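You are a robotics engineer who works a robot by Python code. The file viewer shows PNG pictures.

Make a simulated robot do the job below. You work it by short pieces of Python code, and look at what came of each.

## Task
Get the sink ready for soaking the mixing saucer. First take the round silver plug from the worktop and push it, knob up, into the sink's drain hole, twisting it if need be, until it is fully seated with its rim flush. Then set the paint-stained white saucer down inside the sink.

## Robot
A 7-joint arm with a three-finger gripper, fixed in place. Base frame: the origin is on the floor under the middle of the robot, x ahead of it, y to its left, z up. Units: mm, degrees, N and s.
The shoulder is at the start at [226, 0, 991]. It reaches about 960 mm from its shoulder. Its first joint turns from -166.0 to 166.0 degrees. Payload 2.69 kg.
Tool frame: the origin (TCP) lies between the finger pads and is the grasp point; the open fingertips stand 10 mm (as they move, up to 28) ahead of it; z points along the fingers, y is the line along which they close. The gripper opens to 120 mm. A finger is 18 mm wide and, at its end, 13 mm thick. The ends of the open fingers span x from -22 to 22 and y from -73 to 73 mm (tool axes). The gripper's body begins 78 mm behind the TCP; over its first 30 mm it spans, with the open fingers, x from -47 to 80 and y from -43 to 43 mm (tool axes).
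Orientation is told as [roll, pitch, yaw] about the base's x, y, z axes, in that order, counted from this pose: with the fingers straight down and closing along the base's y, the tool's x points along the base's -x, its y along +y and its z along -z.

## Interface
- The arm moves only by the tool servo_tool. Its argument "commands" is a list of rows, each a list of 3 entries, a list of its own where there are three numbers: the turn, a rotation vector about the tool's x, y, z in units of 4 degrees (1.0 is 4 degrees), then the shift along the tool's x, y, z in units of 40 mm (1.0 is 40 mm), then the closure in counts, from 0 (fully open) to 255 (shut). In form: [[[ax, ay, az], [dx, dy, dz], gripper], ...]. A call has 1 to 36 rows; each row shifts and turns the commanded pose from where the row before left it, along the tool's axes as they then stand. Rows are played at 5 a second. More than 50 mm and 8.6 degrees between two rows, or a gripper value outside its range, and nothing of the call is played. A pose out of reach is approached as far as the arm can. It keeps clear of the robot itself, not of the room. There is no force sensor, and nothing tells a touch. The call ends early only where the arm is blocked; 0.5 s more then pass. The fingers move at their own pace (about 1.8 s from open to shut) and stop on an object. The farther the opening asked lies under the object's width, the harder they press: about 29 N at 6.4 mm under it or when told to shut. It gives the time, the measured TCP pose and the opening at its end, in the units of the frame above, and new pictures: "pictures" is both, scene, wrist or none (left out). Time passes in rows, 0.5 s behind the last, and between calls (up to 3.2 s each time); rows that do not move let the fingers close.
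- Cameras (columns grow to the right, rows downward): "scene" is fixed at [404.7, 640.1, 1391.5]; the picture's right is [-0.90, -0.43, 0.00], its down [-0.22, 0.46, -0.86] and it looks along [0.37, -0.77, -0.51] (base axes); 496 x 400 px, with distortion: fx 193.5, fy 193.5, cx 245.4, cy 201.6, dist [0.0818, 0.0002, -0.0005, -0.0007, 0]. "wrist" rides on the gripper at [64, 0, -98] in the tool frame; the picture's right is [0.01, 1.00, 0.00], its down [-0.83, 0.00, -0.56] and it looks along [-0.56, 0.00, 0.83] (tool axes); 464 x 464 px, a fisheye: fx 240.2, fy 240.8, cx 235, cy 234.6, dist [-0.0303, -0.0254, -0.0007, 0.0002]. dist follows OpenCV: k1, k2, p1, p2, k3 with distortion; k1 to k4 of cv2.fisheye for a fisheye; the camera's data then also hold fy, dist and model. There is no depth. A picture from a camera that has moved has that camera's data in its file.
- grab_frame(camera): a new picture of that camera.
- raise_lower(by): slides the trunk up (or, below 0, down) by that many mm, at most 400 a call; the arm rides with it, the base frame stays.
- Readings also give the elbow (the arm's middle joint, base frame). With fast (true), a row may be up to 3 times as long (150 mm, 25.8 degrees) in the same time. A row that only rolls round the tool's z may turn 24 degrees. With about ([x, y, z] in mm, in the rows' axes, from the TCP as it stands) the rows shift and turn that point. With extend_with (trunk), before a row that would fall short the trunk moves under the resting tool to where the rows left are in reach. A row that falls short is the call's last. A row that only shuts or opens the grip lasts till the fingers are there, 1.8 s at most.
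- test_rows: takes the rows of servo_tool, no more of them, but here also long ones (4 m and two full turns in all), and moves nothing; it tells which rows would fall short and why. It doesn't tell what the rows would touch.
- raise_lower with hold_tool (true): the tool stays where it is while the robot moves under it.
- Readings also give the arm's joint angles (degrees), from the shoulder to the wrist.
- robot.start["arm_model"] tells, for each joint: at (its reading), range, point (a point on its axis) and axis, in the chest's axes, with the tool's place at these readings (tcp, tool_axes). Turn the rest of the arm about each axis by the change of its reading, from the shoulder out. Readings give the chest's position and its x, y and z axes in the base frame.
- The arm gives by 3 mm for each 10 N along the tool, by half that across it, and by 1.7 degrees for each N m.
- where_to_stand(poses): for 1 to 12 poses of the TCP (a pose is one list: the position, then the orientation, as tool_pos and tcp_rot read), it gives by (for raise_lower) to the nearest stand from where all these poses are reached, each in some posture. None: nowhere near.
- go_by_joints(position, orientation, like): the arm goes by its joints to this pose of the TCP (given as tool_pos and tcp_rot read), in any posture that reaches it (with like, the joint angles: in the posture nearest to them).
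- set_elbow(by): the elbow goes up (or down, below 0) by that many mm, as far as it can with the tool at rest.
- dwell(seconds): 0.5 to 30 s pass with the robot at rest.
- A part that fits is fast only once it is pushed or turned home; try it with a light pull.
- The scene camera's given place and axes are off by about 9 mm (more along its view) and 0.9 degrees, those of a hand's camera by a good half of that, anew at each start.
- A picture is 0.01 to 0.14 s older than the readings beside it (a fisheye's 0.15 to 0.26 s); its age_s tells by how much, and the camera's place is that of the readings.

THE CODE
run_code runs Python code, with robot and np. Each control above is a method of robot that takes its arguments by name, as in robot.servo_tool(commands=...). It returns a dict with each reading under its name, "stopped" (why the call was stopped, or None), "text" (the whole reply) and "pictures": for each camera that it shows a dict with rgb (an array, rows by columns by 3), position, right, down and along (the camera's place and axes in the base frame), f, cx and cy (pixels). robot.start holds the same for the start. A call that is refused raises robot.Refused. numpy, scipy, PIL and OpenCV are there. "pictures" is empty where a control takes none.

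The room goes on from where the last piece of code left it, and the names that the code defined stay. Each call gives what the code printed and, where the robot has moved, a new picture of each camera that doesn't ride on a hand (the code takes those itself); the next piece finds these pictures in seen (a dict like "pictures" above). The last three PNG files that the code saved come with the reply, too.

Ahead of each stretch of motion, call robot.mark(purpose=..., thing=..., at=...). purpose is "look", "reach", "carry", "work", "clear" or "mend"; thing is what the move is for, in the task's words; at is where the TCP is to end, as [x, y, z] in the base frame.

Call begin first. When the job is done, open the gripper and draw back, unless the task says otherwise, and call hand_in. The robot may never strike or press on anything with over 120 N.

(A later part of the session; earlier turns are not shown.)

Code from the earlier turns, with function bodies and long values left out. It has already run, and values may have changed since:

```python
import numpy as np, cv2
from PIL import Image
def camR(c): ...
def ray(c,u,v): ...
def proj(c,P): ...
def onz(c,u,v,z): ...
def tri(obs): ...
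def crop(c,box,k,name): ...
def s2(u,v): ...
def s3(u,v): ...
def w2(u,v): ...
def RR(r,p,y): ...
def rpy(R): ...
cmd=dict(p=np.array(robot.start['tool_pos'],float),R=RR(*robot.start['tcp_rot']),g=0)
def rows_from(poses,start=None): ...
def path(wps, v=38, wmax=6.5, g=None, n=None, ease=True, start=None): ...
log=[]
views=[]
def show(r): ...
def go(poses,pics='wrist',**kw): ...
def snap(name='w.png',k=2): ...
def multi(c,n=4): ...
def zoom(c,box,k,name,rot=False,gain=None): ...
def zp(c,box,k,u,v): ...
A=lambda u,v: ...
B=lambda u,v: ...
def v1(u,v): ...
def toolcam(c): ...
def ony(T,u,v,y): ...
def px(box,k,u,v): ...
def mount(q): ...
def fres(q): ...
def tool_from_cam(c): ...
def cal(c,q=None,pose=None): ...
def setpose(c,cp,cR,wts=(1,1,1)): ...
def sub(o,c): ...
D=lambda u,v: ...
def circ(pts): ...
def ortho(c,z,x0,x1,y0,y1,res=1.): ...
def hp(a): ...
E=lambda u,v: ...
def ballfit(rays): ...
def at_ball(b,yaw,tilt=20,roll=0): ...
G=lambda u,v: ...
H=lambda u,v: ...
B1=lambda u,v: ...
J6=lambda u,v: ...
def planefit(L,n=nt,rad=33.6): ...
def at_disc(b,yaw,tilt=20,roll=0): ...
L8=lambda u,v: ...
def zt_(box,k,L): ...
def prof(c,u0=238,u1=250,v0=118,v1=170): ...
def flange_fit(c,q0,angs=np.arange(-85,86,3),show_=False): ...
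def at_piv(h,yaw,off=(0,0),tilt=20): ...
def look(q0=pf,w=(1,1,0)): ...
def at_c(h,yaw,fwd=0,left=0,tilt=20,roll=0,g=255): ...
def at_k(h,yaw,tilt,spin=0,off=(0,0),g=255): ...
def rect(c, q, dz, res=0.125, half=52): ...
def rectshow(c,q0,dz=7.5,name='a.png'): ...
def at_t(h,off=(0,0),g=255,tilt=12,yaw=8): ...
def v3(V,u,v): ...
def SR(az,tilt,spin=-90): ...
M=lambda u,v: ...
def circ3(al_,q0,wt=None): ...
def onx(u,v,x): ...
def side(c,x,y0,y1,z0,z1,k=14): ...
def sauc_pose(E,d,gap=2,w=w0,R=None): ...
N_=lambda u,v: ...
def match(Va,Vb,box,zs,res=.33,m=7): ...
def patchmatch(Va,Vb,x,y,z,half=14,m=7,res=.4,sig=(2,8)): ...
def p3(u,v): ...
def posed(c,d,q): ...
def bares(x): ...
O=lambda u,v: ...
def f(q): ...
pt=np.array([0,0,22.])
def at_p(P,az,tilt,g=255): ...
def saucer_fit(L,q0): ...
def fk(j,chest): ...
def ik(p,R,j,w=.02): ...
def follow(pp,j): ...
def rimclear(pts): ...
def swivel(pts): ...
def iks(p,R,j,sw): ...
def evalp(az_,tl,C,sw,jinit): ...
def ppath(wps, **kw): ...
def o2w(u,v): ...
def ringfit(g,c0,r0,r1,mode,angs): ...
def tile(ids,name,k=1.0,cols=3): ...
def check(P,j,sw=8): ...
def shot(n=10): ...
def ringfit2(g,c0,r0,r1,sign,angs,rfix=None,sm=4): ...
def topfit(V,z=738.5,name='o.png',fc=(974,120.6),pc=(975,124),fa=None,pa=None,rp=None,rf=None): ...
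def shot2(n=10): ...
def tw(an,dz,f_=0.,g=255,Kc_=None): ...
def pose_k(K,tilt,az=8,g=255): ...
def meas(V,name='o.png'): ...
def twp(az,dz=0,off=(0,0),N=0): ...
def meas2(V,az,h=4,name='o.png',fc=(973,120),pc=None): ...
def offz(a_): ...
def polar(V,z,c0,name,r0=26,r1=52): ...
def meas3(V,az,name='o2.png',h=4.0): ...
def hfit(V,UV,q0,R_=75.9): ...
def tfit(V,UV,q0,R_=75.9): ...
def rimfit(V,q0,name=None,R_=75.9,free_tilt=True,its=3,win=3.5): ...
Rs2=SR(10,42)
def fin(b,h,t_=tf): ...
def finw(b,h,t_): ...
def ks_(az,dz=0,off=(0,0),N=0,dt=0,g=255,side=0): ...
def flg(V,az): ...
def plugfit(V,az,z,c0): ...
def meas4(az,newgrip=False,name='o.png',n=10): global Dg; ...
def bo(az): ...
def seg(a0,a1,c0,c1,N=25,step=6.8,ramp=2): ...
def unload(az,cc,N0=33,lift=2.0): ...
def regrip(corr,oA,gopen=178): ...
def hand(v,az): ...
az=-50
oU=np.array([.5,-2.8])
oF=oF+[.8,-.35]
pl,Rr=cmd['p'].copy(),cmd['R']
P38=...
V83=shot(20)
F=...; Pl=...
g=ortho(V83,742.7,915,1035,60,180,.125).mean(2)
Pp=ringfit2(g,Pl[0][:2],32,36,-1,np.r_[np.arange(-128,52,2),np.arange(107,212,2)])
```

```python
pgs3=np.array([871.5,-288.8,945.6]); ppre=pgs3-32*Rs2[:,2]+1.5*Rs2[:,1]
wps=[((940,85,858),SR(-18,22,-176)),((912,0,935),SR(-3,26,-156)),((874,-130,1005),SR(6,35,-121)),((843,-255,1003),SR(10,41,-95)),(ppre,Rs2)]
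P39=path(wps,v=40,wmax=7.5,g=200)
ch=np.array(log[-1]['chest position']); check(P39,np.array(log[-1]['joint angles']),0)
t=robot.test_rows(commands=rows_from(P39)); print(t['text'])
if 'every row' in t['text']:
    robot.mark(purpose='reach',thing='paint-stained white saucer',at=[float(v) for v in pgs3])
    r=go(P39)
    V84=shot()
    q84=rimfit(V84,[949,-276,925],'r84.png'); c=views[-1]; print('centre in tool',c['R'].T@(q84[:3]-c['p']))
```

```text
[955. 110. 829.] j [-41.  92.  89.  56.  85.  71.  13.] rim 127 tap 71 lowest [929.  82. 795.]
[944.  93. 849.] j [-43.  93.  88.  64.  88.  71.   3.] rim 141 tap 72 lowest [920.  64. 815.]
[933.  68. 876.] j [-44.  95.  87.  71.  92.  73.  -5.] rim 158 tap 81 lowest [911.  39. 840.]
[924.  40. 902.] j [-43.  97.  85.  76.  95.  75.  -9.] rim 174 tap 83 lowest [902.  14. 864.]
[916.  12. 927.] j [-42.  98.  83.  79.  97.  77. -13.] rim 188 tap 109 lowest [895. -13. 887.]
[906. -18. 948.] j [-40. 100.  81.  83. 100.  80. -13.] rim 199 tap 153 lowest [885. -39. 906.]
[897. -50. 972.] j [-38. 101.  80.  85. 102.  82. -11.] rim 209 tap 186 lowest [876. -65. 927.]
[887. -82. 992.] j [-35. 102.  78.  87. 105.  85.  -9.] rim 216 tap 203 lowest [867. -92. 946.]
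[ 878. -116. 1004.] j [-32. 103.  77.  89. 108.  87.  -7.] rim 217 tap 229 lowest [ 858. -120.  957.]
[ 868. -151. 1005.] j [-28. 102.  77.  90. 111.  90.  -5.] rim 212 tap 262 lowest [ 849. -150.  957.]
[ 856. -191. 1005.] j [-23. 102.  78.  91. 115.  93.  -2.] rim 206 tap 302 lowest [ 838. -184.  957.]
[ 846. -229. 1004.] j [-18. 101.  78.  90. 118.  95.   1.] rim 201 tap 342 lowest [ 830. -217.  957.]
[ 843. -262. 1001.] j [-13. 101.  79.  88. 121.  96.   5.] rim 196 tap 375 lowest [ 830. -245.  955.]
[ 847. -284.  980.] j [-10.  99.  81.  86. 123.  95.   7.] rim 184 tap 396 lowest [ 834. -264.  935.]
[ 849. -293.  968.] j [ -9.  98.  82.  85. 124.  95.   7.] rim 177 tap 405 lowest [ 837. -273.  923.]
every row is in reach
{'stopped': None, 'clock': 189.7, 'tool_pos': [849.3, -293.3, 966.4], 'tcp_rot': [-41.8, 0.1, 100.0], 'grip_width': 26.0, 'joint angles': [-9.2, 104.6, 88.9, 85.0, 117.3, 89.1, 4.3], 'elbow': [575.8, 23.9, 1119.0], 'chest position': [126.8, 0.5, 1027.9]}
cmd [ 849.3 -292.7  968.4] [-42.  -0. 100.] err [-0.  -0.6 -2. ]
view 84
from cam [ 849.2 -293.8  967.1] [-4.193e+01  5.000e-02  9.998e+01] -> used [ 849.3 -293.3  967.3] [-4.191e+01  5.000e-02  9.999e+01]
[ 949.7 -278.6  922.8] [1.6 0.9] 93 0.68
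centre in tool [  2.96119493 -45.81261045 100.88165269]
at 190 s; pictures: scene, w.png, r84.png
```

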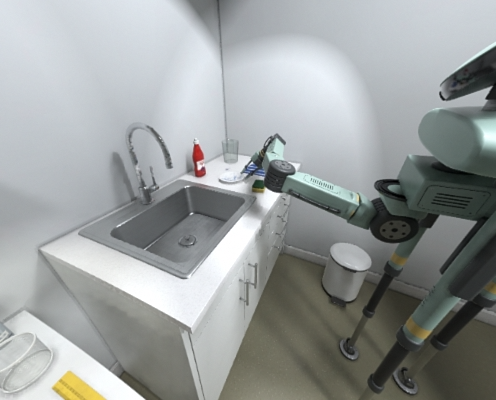

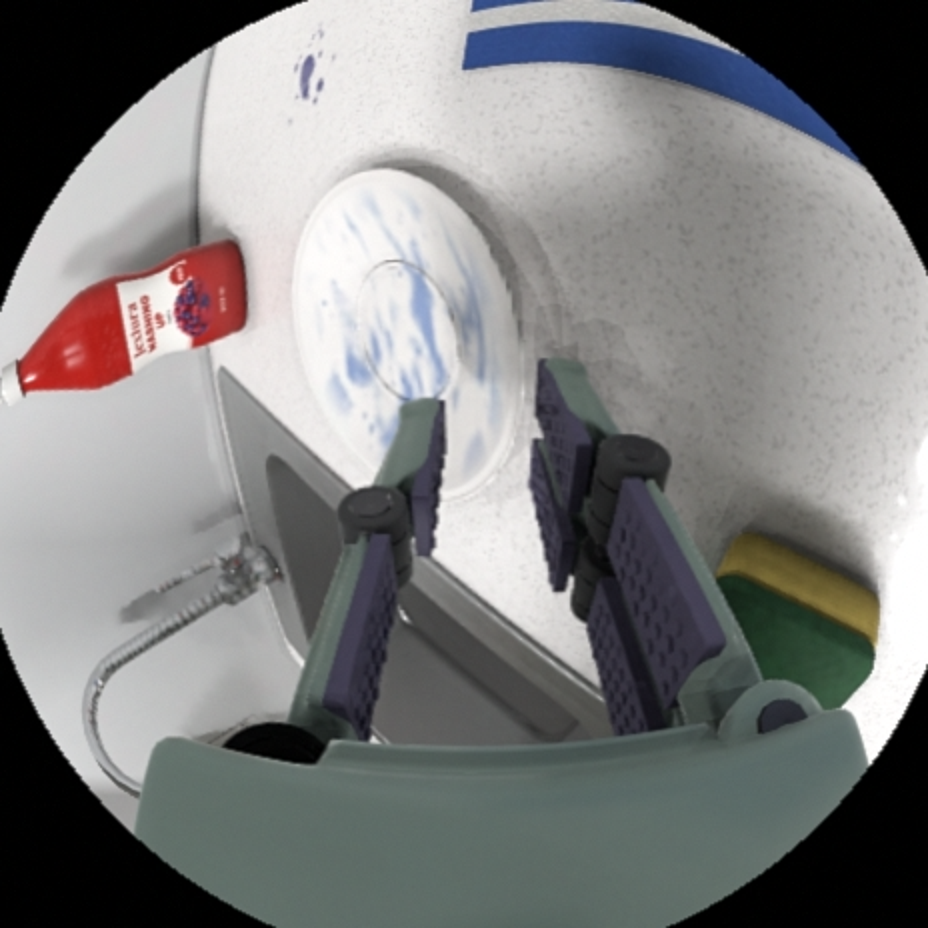

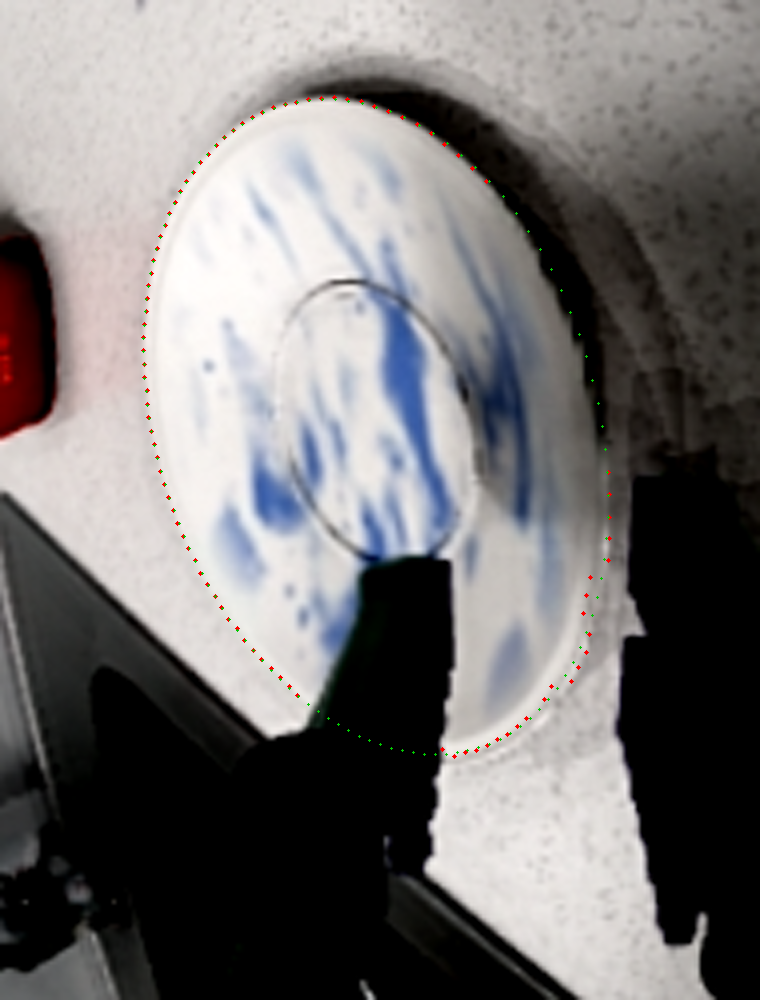

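```python
pgs4=cmd['p']+Rs2@np.array([2.5,-.8,32.4]); pgs4[2]=945.3; print(pgs4)
P40=path([(pgs4-14*Rs2[:,2]+2*Rs2[:,1],Rs2),(pgs4,Rs2)],v=10,wmax=3,g=200)
robot.mark(purpose='reach',thing='paint-stained white saucer',at=[float(v) for v in pgs4])
r=go(P40)
V85=shot(6); q85=rimfit(V85,q84[:3]); c=views[-1]; Ct=c['R'].T@(q85[:3]-c['p']); print('centre in tool',Ct)
if np.abs(Ct-[0,-45.3,68.2]).max()<3:
    r=go([(pgs4,Rs2,255)])
    V86=shot()
    a_=views[56]['avg'].astype(np.float32); b_=views[-1]['avg'].astype(np.float32)
    zoom(dict(rgb=np.dstack([a_.mean(2),b_.mean(2),b_.mean(2)])),(120,75,330,320),4,'z.png')
```

```text
[ 871.6854081  -291.30587408  945.3       ]
{'stopped': None, 'clock': 191.1, 'tool_pos': [871.1, -291.1, 947.0], 'tcp_rot': [-41.8, 0.2, 100.0], 'grip_width': 26.0, 'joint angles': [-8.4, 102.7, 90.8, 81.3, 118.9, 86.1, 5.9], 'elbow': [580.9, 15.2, 1104.3], 'chest position': [126.6, 0.5, 1027.9]}
cmd [ 871.7 -291.3  945.3] [-42.  -0. 100.] err [-0.6  0.2  1.7]
view 85
from cam [ 872.2 -291.8  946.3] [-41.76   0.15  99.86] -> used [ 871.7 -291.4  946.2] [-41.85   0.12  99.95]
[ 951.  -276.5  924.2] [1.1 1.1] 82 0.47
centre in tool [ -1.01532855 -45.43546714  70.19862937]
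{'stopped': None, 'clock': 192.1, 'tool_pos': [871.8, -290.7, 948.1], 'tcp_rot': [-42.8, 0.1, 100.0], 'grip_width': 7.6, 'joint angles': [-8.5, 102.8, 91.0, 81.9, 119.8, 85.9, 5.3], 'elbow': [580.1, 16.3, 1105.1], 'chest position': [126.5, 0.5, 1028.0]}
cmd [ 871.7 -291.3  945.3] [-42.  -0. 100.] err [0.1 0.6 2.8]
view 86
from cam [ 874.2 -291.5  948.4] [-42.84   0.1   99.99] -> used [ 872.6 -291.2  947.3] [-4.255e+01  7.000e-02  1.000e+02]
at 192 s; pictures: scene, w.png, z.png
```

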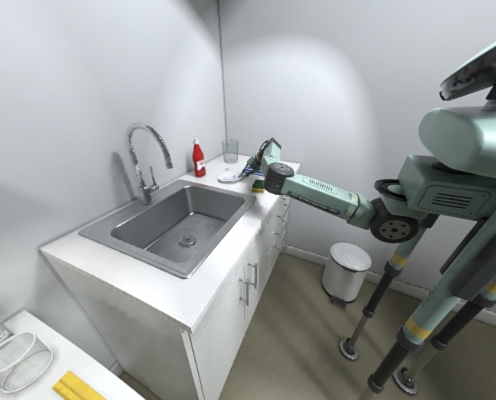

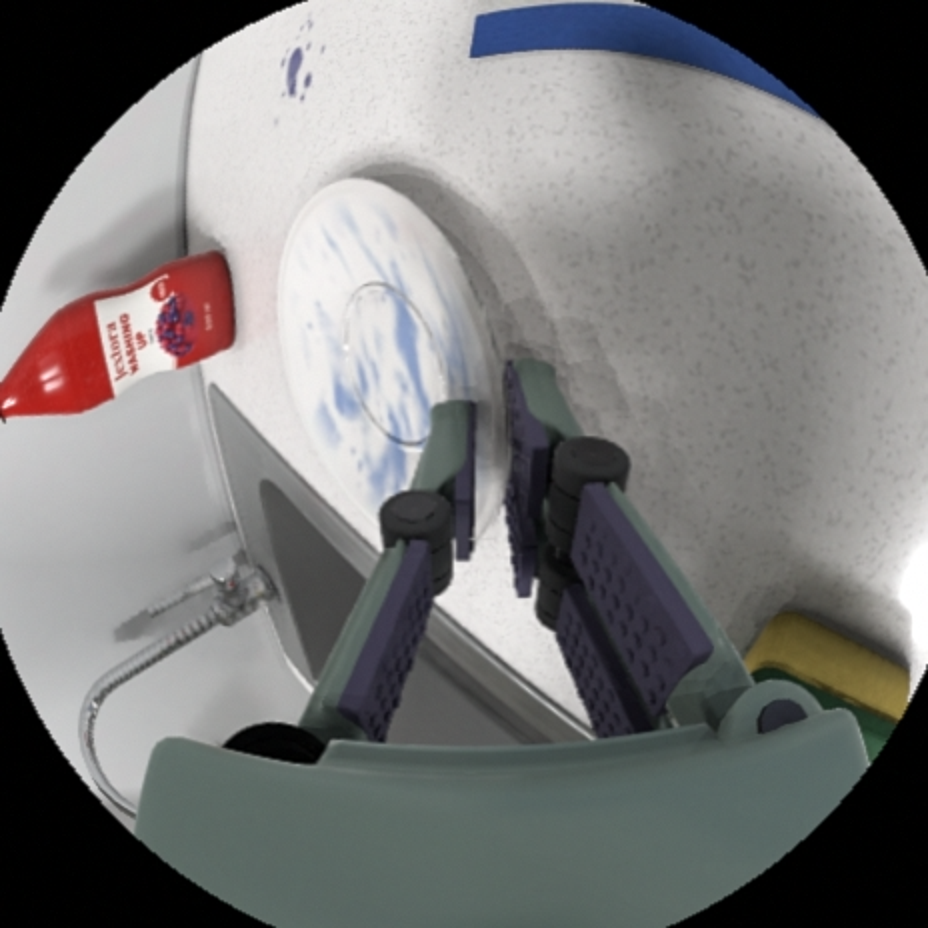

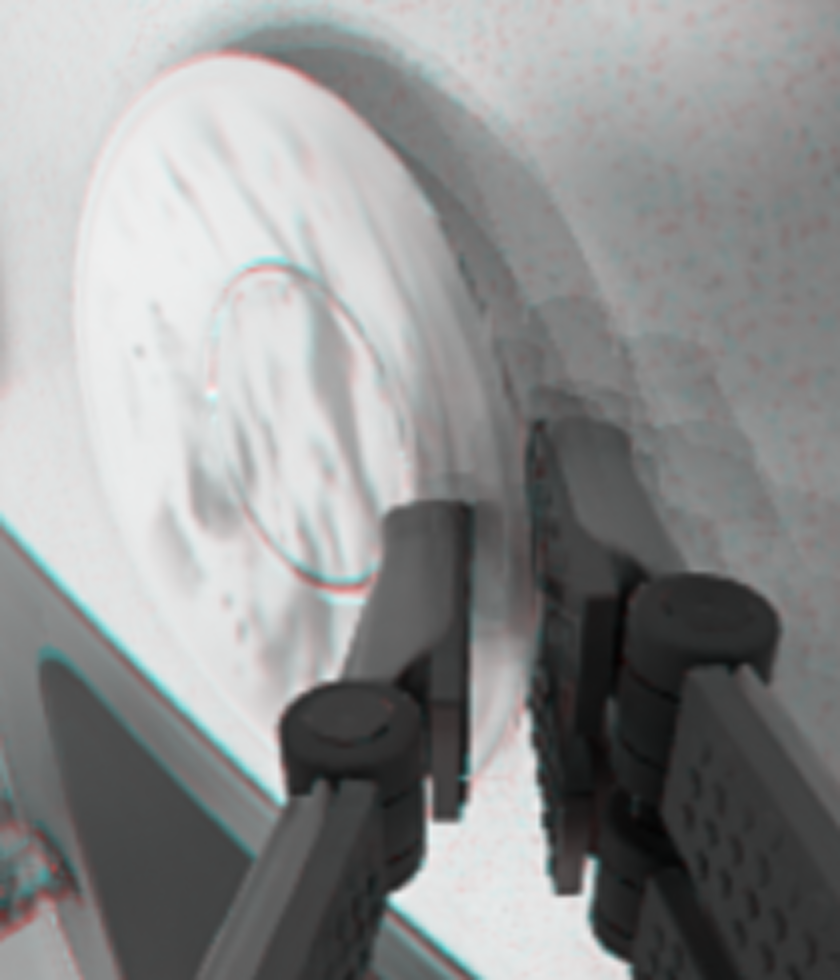

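```python
Pp0=cmd['p']+cmd['R']@pt
lift=[at_p(Pp0+[0,0,h_],10,t_) for h_,t_ in zip((4,12,24,38,53,66,72),(43,45,48,51.5,55,58,60))]
robot.mark(purpose='carry',thing='paint-stained white saucer',at=[916.,160.,774.])
r=go(lift)
V87=shot(4); a_=views[57]['avg'].mean(2); b_=views[-1]['avg'].mean(2)
box=(slice(95,195),slice(200,240)); cor=np.corrcoef(a_[box].ravel(),b_[box].ravel())[0,1]; print('match',cor)
if 1.2<r['grip_width']<4 and cor>.75:
    P41=ppath([((888,-90,1012),22,59),((913,100,990),59,57),((922,163,915),73,54)],v=36,wmax=6,g=255)
    t=robot.test_rows(commands=rows_from(P41)); print(t['text'])
    r=go(P41)
    V88=shot(6)
    j=np.array(r['joint angles']); ch=np.array(r['chest position']); sw=swivel(fk(j,ch)[2]); print('swivel',sw)
    jj=iks(cmd['p'],cmd['R'],j,36); by=float(fk(jj,ch)[2][3][2]-fk(j,ch)[2][3][2]); print('by',by)
    if by>10:
        r=robot.set_elbow(by=round(by)); show(r); log.append(r)
        j=np.array(r['joint angles']); ch=np.array(r['chest position']); print('swivel',swivel(fk(j,ch)[2]))
```

```text
{'stopped': None, 'clock': 194.0, 'tool_pos': [867.3, -291.3, 1010.7], 'tcp_rot': [-59.7, 0.1, 99.9], 'grip_width': 2.4, 'joint angles': [-9.6, 107.6, 93.1, 90.5, 132.2, 88.3, -2.8], 'elbow': [572.6, 24.0, 1138.1], 'chest position': [125.8, 0.2, 1031.0]}
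cmd [ 867.4 -292.1 1012. ] [-60.  -0. 100.] err [-0.1  0.8 -1.3]
view 87
from cam [ 868.5 -293.2 1010.5] [-5.964e+01  6.000e-02  9.991e+01] -> used [ 867.7 -292.2 1011. ] [-5.978e+01  5.000e-02  9.994e+01]
match 0.9718261413670396
every row is in reach
{'stopped': None, 'clock': 198.0, 'tool_pos': [919.4, 146.6, 926.0], 'tcp_rot': [-53.8, 0.0, 162.8], 'grip_width': 2.4, 'joint angles': [-30.1, 100.7, 100.3, 67.6, 127.4, 101.8, -15.5], 'elbow': [550.8, 146.6, 1091.5], 'chest position': [125.7, -1.1, 1029.5]}
cmd [916.8 146.  927.9] [-54.   0. 163.] err [ 2.6  0.6 -1.9]
view 88
from cam [918.  145.3 927.7] [-5.3800e+01 -8.0000e-02  1.6274e+02] -> used [918.1 146.  927.2] [-5.3870e+01 -3.0000e-02  1.6285e+02]
swivel 14.461367951387867
by 58.13462676739391
{'stopped': None, 'clock': 198.9, 'tool_pos': [919.4, 146.2, 926.2], 'tcp_rot': [-53.9, 0.0, 162.8], 'grip_width': 2.4, 'joint angles': [-26.4, 111.0, 117.6, 67.5, 110.5, 92.4, -20.7], 'elbow': [545.8, 125.2, 1145.8], 'chest position': [126.1, 0.5, 1028.5]}
swivel 34.03347942186709
at 199 s; pictures: scene, w.png
```

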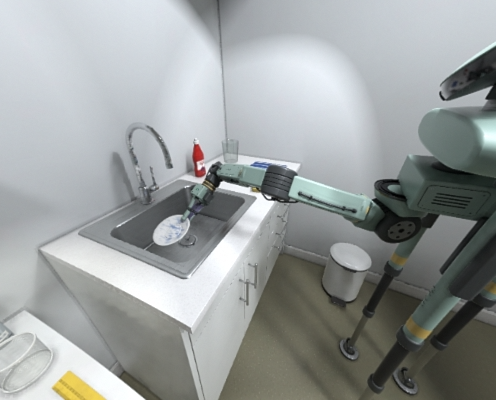

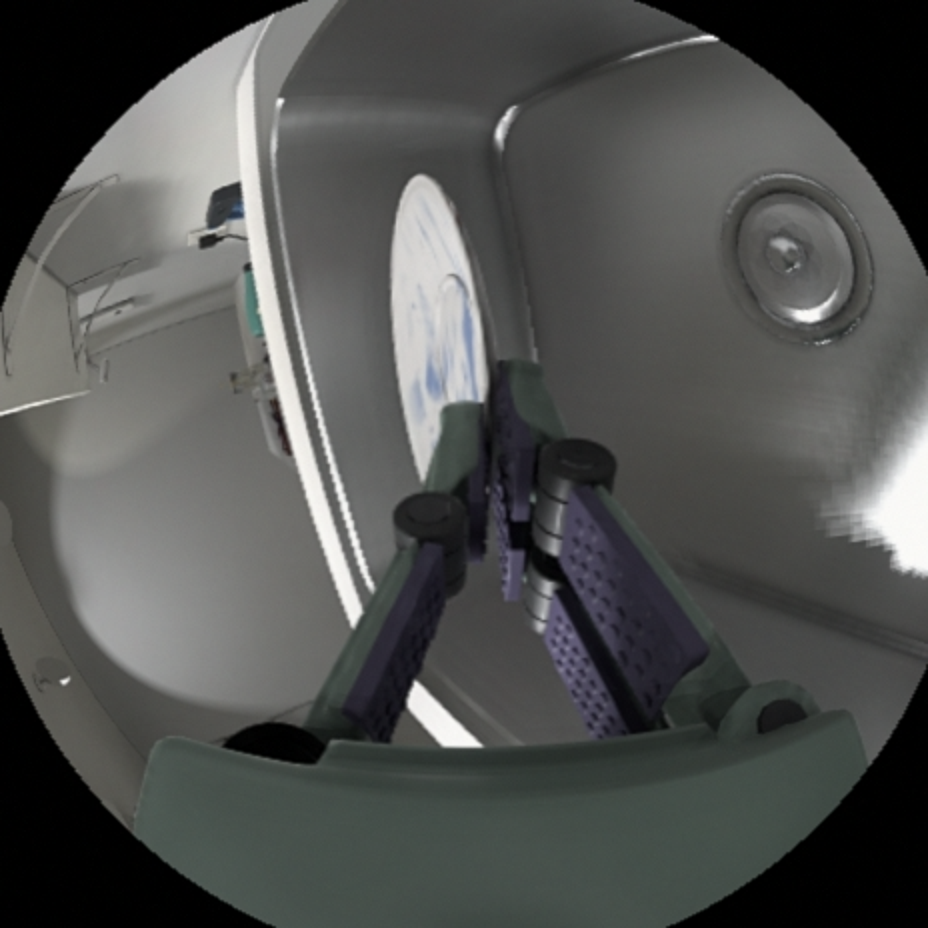

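```python
Pf=np.array([920.,176.,759.0])
P42=ppath([fin(12,90,52.5),fin(11.5,46,51)],v=24,wmax=4,g=255)
P42=P42[:-1]+[at_p(*fin(b,h,t_)) for b,h,t_ in ((11.3,42,51),(10,32,51),(8,23,50.5),(5.5,15,50),(3,8,49.5),(1.2,3,49),(0,0,49))]
check(P42[-3:],j,28)
t=robot.test_rows(commands=rows_from(P42)); print(t['text'])
robot.mark(purpose='carry',thing='paint-stained white saucer',at=[float(v) for v in P42[-1][0]])
r=go(P42)
V89=shot()
j=np.array(r['joint angles']); ch=np.array(r['chest position']); pts=fk(j,ch)[2]; print('swivel',swivel(pts),'rim',rimclear(pts))
a_=views[60]['avg'].astype(np.float32); b_=views[-1]['avg'].astype(np.float32)
zoom(dict(rgb=np.dstack([a_.mean(2),b_.mean(2),b_.mean(2)])),(120,20,450,320),3,'z.png')
```

```text
[914. 157. 781.] j [-28.  97. 118.  66. 118.  87. -27.] rim 62 tap 186 lowest [892. 161. 735.]
[915. 159. 776.] j [-28.  97. 118.  65. 117.  86. -26.] rim 60 tap 187 lowest [893. 162. 730.]
[915. 160. 773.] j [-28.  97. 119.  65. 118.  86. -26.] rim 57 tap 187 lowest [893. 164. 727.]
every row is in reach
{'stopped': None, 'clock': 202.0, 'tool_pos': [916.1, 159.3, 776.4], 'tcp_rot': [-50.1, -0.1, 163.1], 'grip_width': 5.2, 'joint angles': [-26.0, 98.5, 122.3, 64.7, 115.2, 84.7, -27.5], 'elbow': [561.6, 128.3, 1063.7], 'chest position': [125.9, -0.2, 1028.7]}
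cmd [915.1 160.1 773.4] [-49.  -0. 163.] err [ 1.  -0.8  3. ]
view 89
from cam [916.4 159.7 777.1] [-5.0230e+01 -1.1000e-01  1.6313e+02] -> used [915.9 159.7 775.6] [-4.9780e+01 -7.0000e-02  1.6308e+02]
swivel 32.1569966436018 rim 59.896245103700245
at 202 s; pictures: scene, w.png, z.png
```

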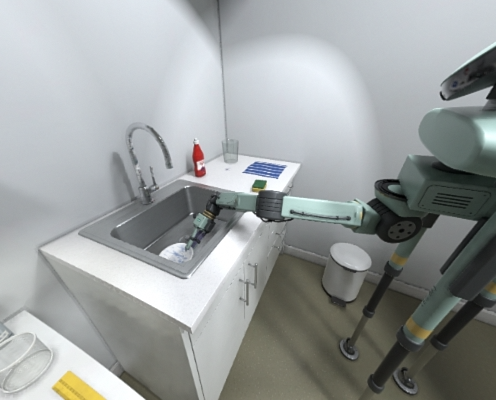

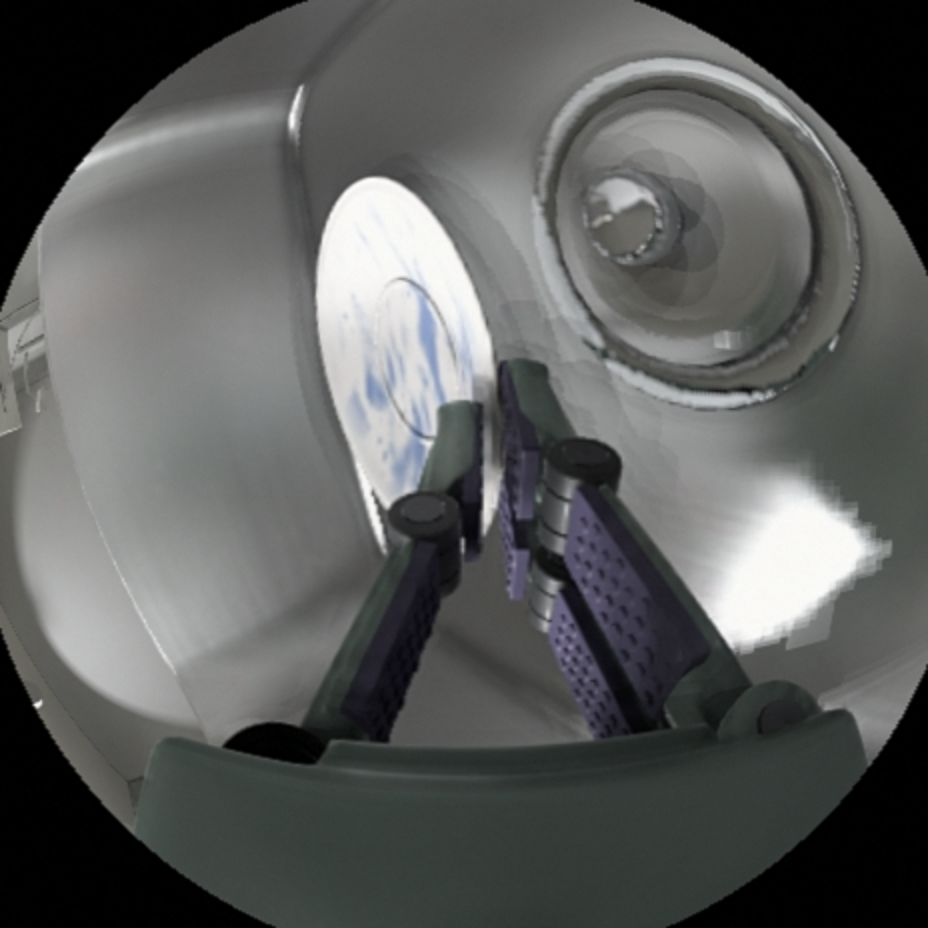

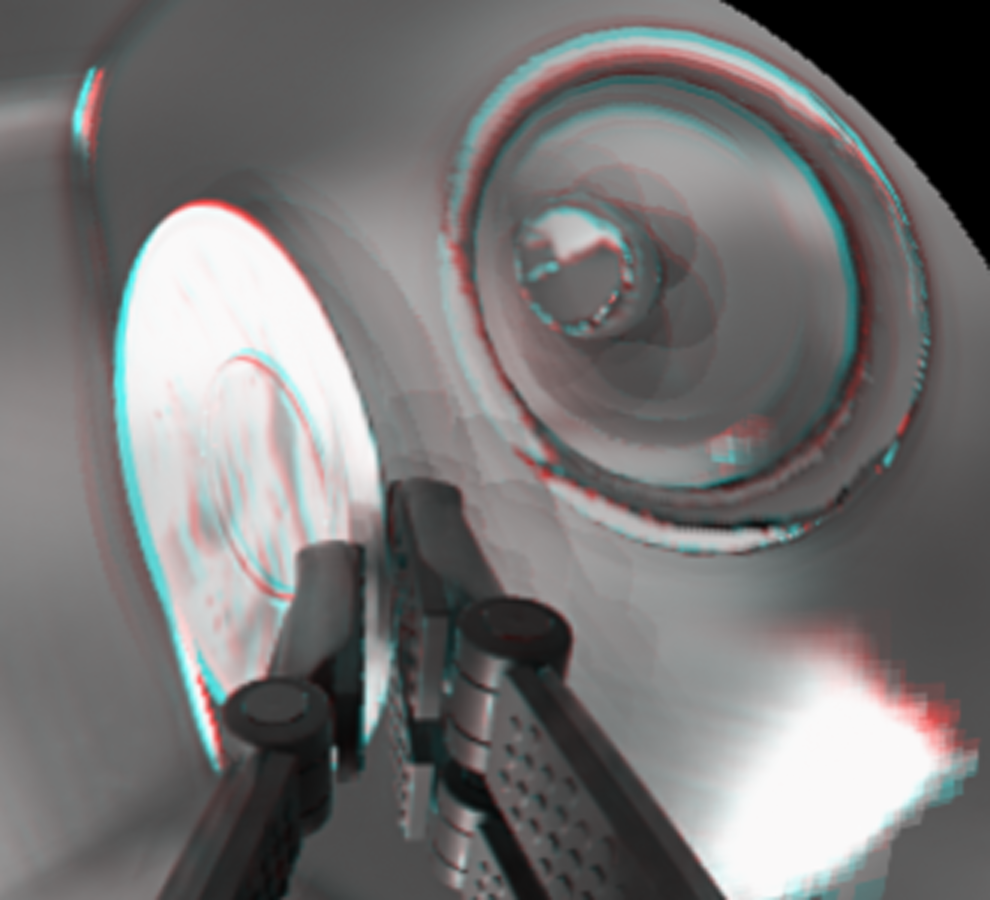

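```python
p0r=cmd['p'].copy(); R0r=cmd['R']
rel=[(p0r+R0r@np.array(d_,float),R0r,g_) for d_,g_ in (((0,-1,0),232),((0,-2.5,0),212),((0,-2.5,0),212),((0,-3,-5),208),((0,-4,-16),200),((0,-8,-32),190),((0,-14,-46),175))]
t=robot.test_rows(commands=rows_from(rel)); print(t['text'])
robot.mark(purpose='clear',thing='paint-stained white saucer',at=[float(v) for v in rel[-1][0]])
r=go(rel)
V90=shot(16); q90=rimfit(V90,[939,238,755],'r90.png',win=6,its=5)
F,Pl=topfit(V90,fc=(973,121),pc=(973,123),fa=np.arange(-180,180,2),pa=np.arange(-180,180,2)); print(V90['position'])
```

```text
every row is in reach
{'stopped': None, 'clock': 203.9, 'tool_pos': [906.9, 134.6, 814.2], 'tcp_rot': [-49.1, 0.1, 163.0], 'grip_width': 37.7, 'joint angles': [-26.5, 102.5, 119.6, 69.1, 112.3, 88.1, -27.9], 'elbow': [558.5, 130.9, 1089.2], 'chest position': [126.4, -0.4, 1028.2]}
cmd [907.7 135.7 814.2] [-49.  -0. 163.] err [-0.8 -1.1  0. ]
view 90
from cam [906.9 134.4 813. ] [-4.9110e+01 -1.0000e-01  1.6294e+02] -> used [907.2 134.9 813.8] [-49.07  -0.   162.98]
[938.1 237.1 759.3] [-0.3  0.4] 92 0.24
flange (array([972.29, 119.42,  45.15]), 175, np.float64(0.88)) plug (array([973.38, 123.7 ,  35.32]), 180, np.float64(0.3)) off [1.09 4.28]
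[953.46045779  47.87343077 882.80520044]
at 204 s; pictures: scene, w.png, r90.png, o.png
```

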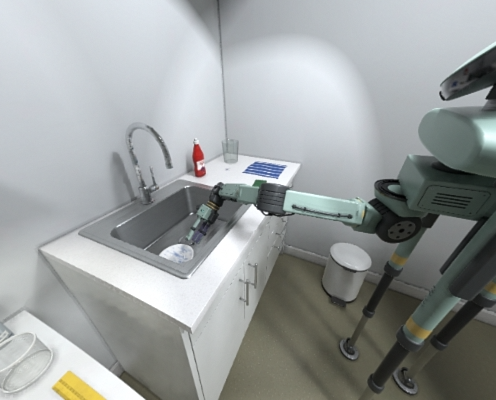

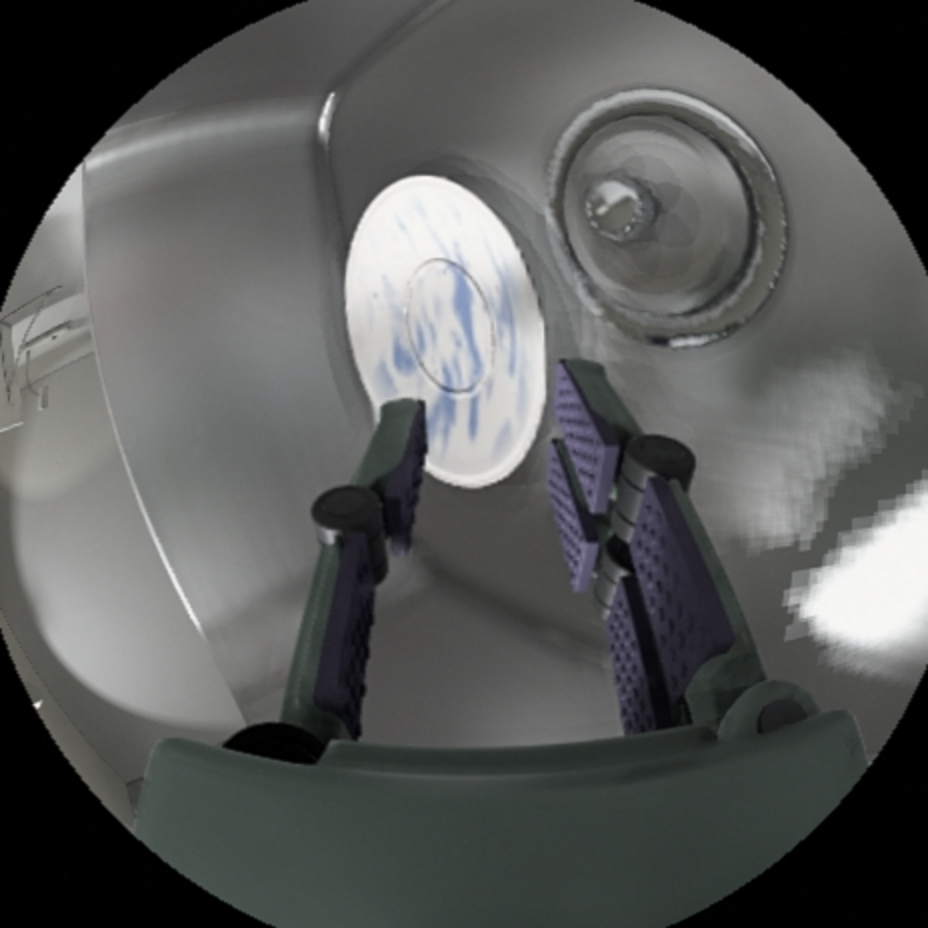

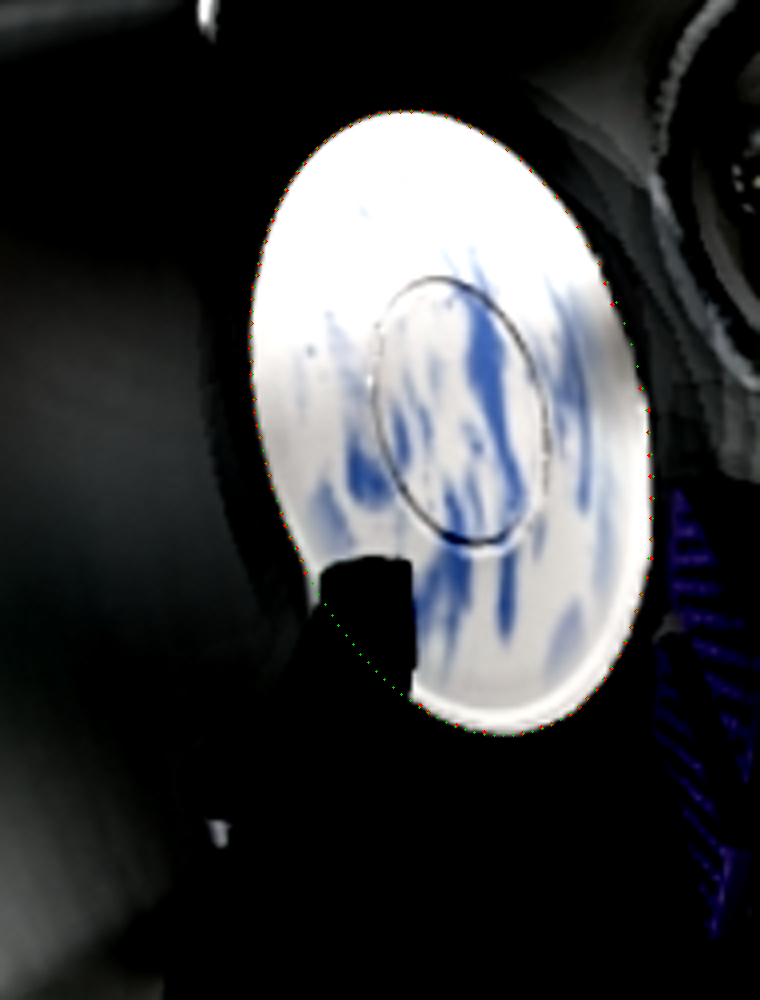

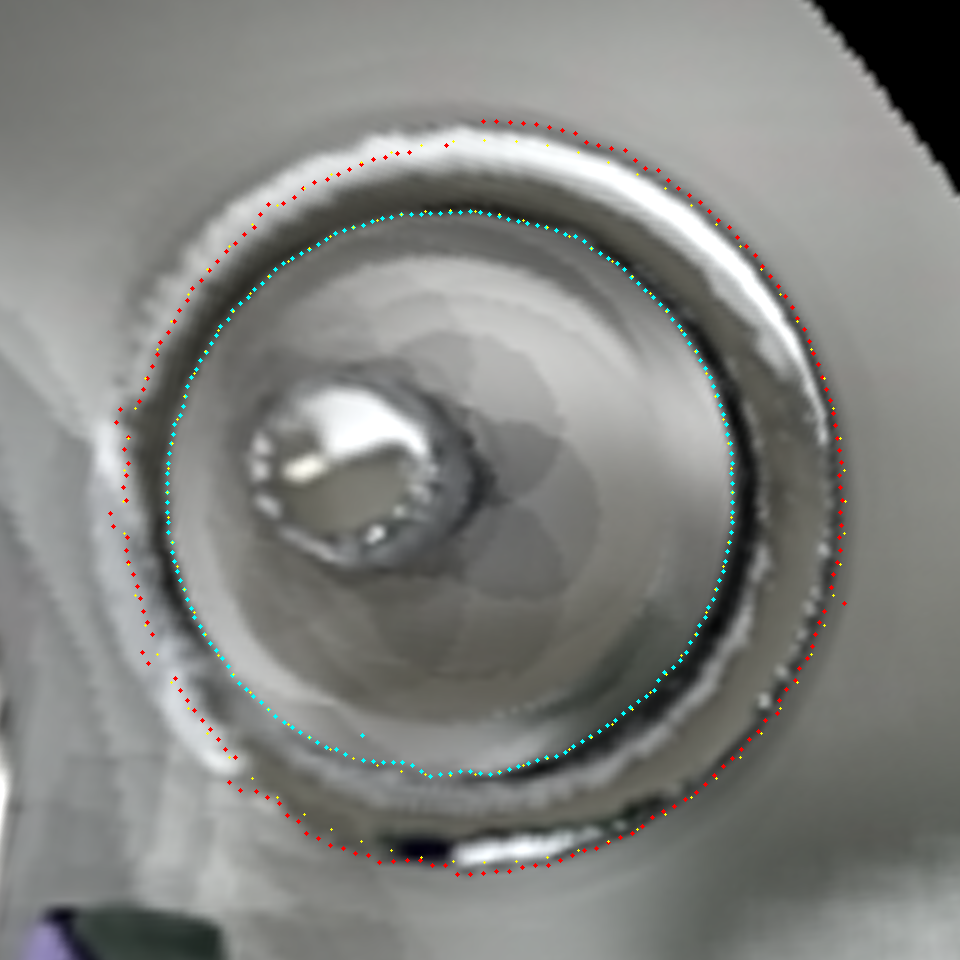

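```python
P43=path([((888,105,900),SR(70,48)),((820,50,1030),SR(62,45))],v=36,wmax=6,g=0)
P43=[(p_,R_,150 if i==0 else 0) for i,(p_,R_,_) in enumerate(P43)]
j=np.array(log[-1]['joint angles']); check(P43,j,28)
t=robot.test_rows(commands=rows_from(P43)); print(t['text'])
if 'every row' in t['text']:
    robot.mark(purpose='clear',thing='paint-stained white saucer',at=[float(v) for v in P43[-1][0]])
    r=go(P43)
    V91=shot(12)
    s8=multi('scene',8); s0=robot.start['pictures']['scene']['rgb'].astype(float)
    A=[cv2.resize(x_[115:290,75:310].astype(np.float32),None,fx=3.5,fy=3.5,interpolation=cv2.INTER_CUBIC) for x_ in (s0,s8)]
    Image.fromarray(np.clip(np.vstack(A),0,255).astype(np.uint8)).save('s.png')
```

```text
[906. 132. 826.] j [-28. 102. 116.  70. 115.  90. -27.] rim 98 tap 188 lowest [926. 122. 779.]
[901. 123. 850.] j [-29. 104. 114.  73. 113.  92. -26.] rim 113 tap 172 lowest [921. 113. 804.]
[893. 112. 882.] j [-30. 108. 112.  76. 111.  94. -25.] rim 137 tap 156 lowest [913. 101. 836.]
[884. 100. 913.] j [-31. 111. 110.  79. 109.  95. -24.] rim 164 tap 144 lowest [903.  88. 866.]
[872.  88. 942.] j [-32. 114. 107.  82. 107.  96. -23.] rim 193 tap 131 lowest [890.  75. 896.]
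[857.  76. 972.] j [-34. 117. 104.  85. 105.  98. -22.] rim 222 tap 129 lowest [875.  62. 925.]
[ 841.   64. 1000.] j [-36. 119. 100.  89. 102.  99. -21.] rim 250 tap 138 lowest [858.  49. 954.]
[ 827.   54. 1021.] j [-37. 121.  98.  91. 100. 100. -21.] rim 272 tap 148 lowest [844.  39. 975.]
[ 820.   50. 1030.] j [-38. 122.  96.  92. 100. 101. -21.] rim 282 tap 149 lowest [798.  55. 984.]
every row is in reach
{'stopped': None, 'clock': 206.2, 'tool_pos': [821.5, 50.0, 1028.7], 'tcp_rot': [-45.1, 0.0, 152.1], 'grip_width': 119.8, 'joint angles': [-38.0, 120.1, 94.5, 91.9, 101.8, 102.8, -20.4], 'elbow': [496.0, 168.4, 1208.0], 'chest position': [126.4, 0.0, 1029.0]}
cmd [ 820.   50. 1030.] [-45.   0. 152.] err [ 1.5  0.  -1.3]
view 91
from cam [ 822.    49.6 1029.4] [-4.5250e+01 -1.1000e-01  1.5207e+02] -> used [ 821.2   49.9 1029.4] [-4.5120e+01 -4.0000e-02  1.5206e+02]
at 206 s; pictures: scene, w.png, s.png
```

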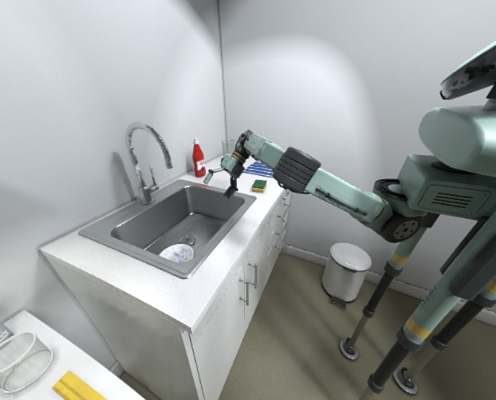

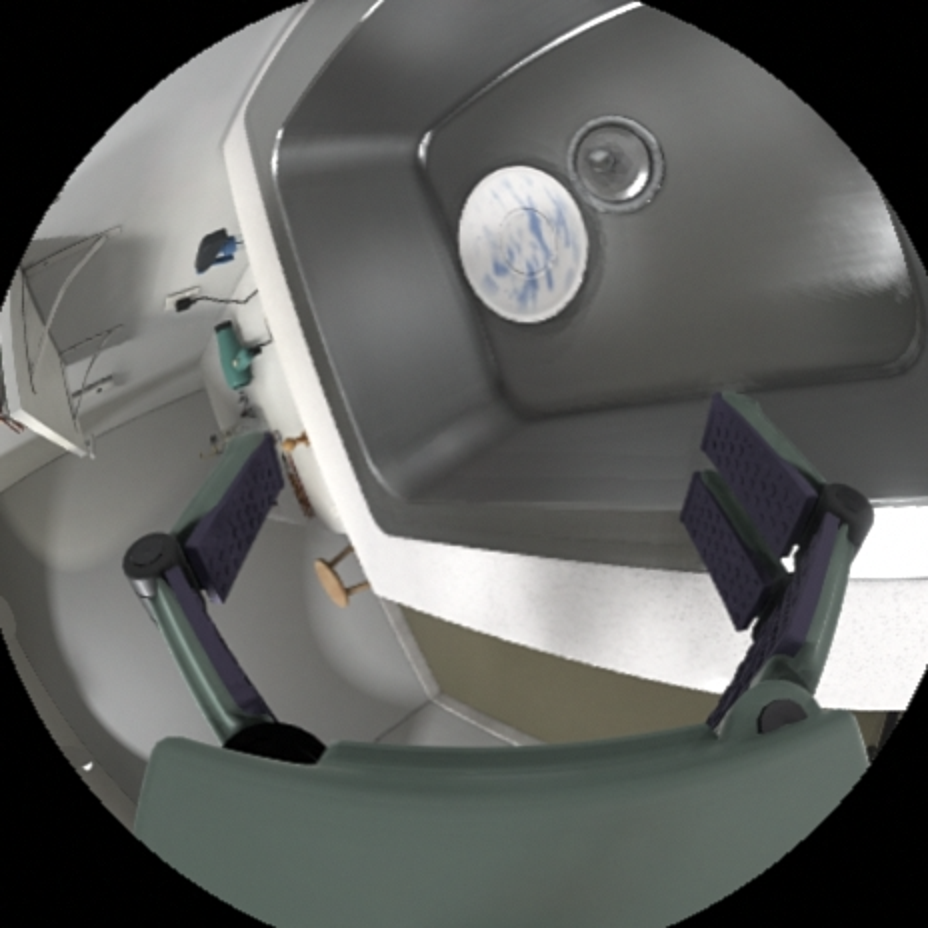

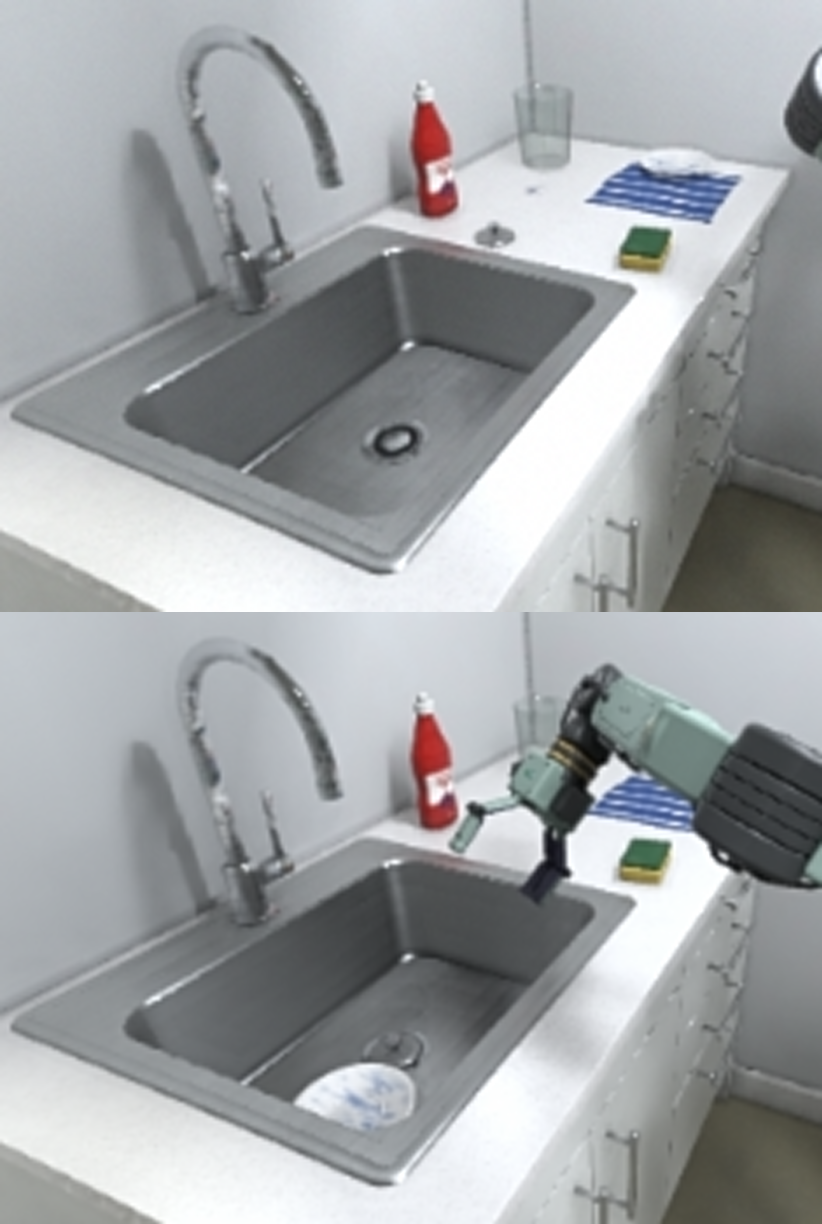

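Request:
hand_in()

```text
Handed in.
```

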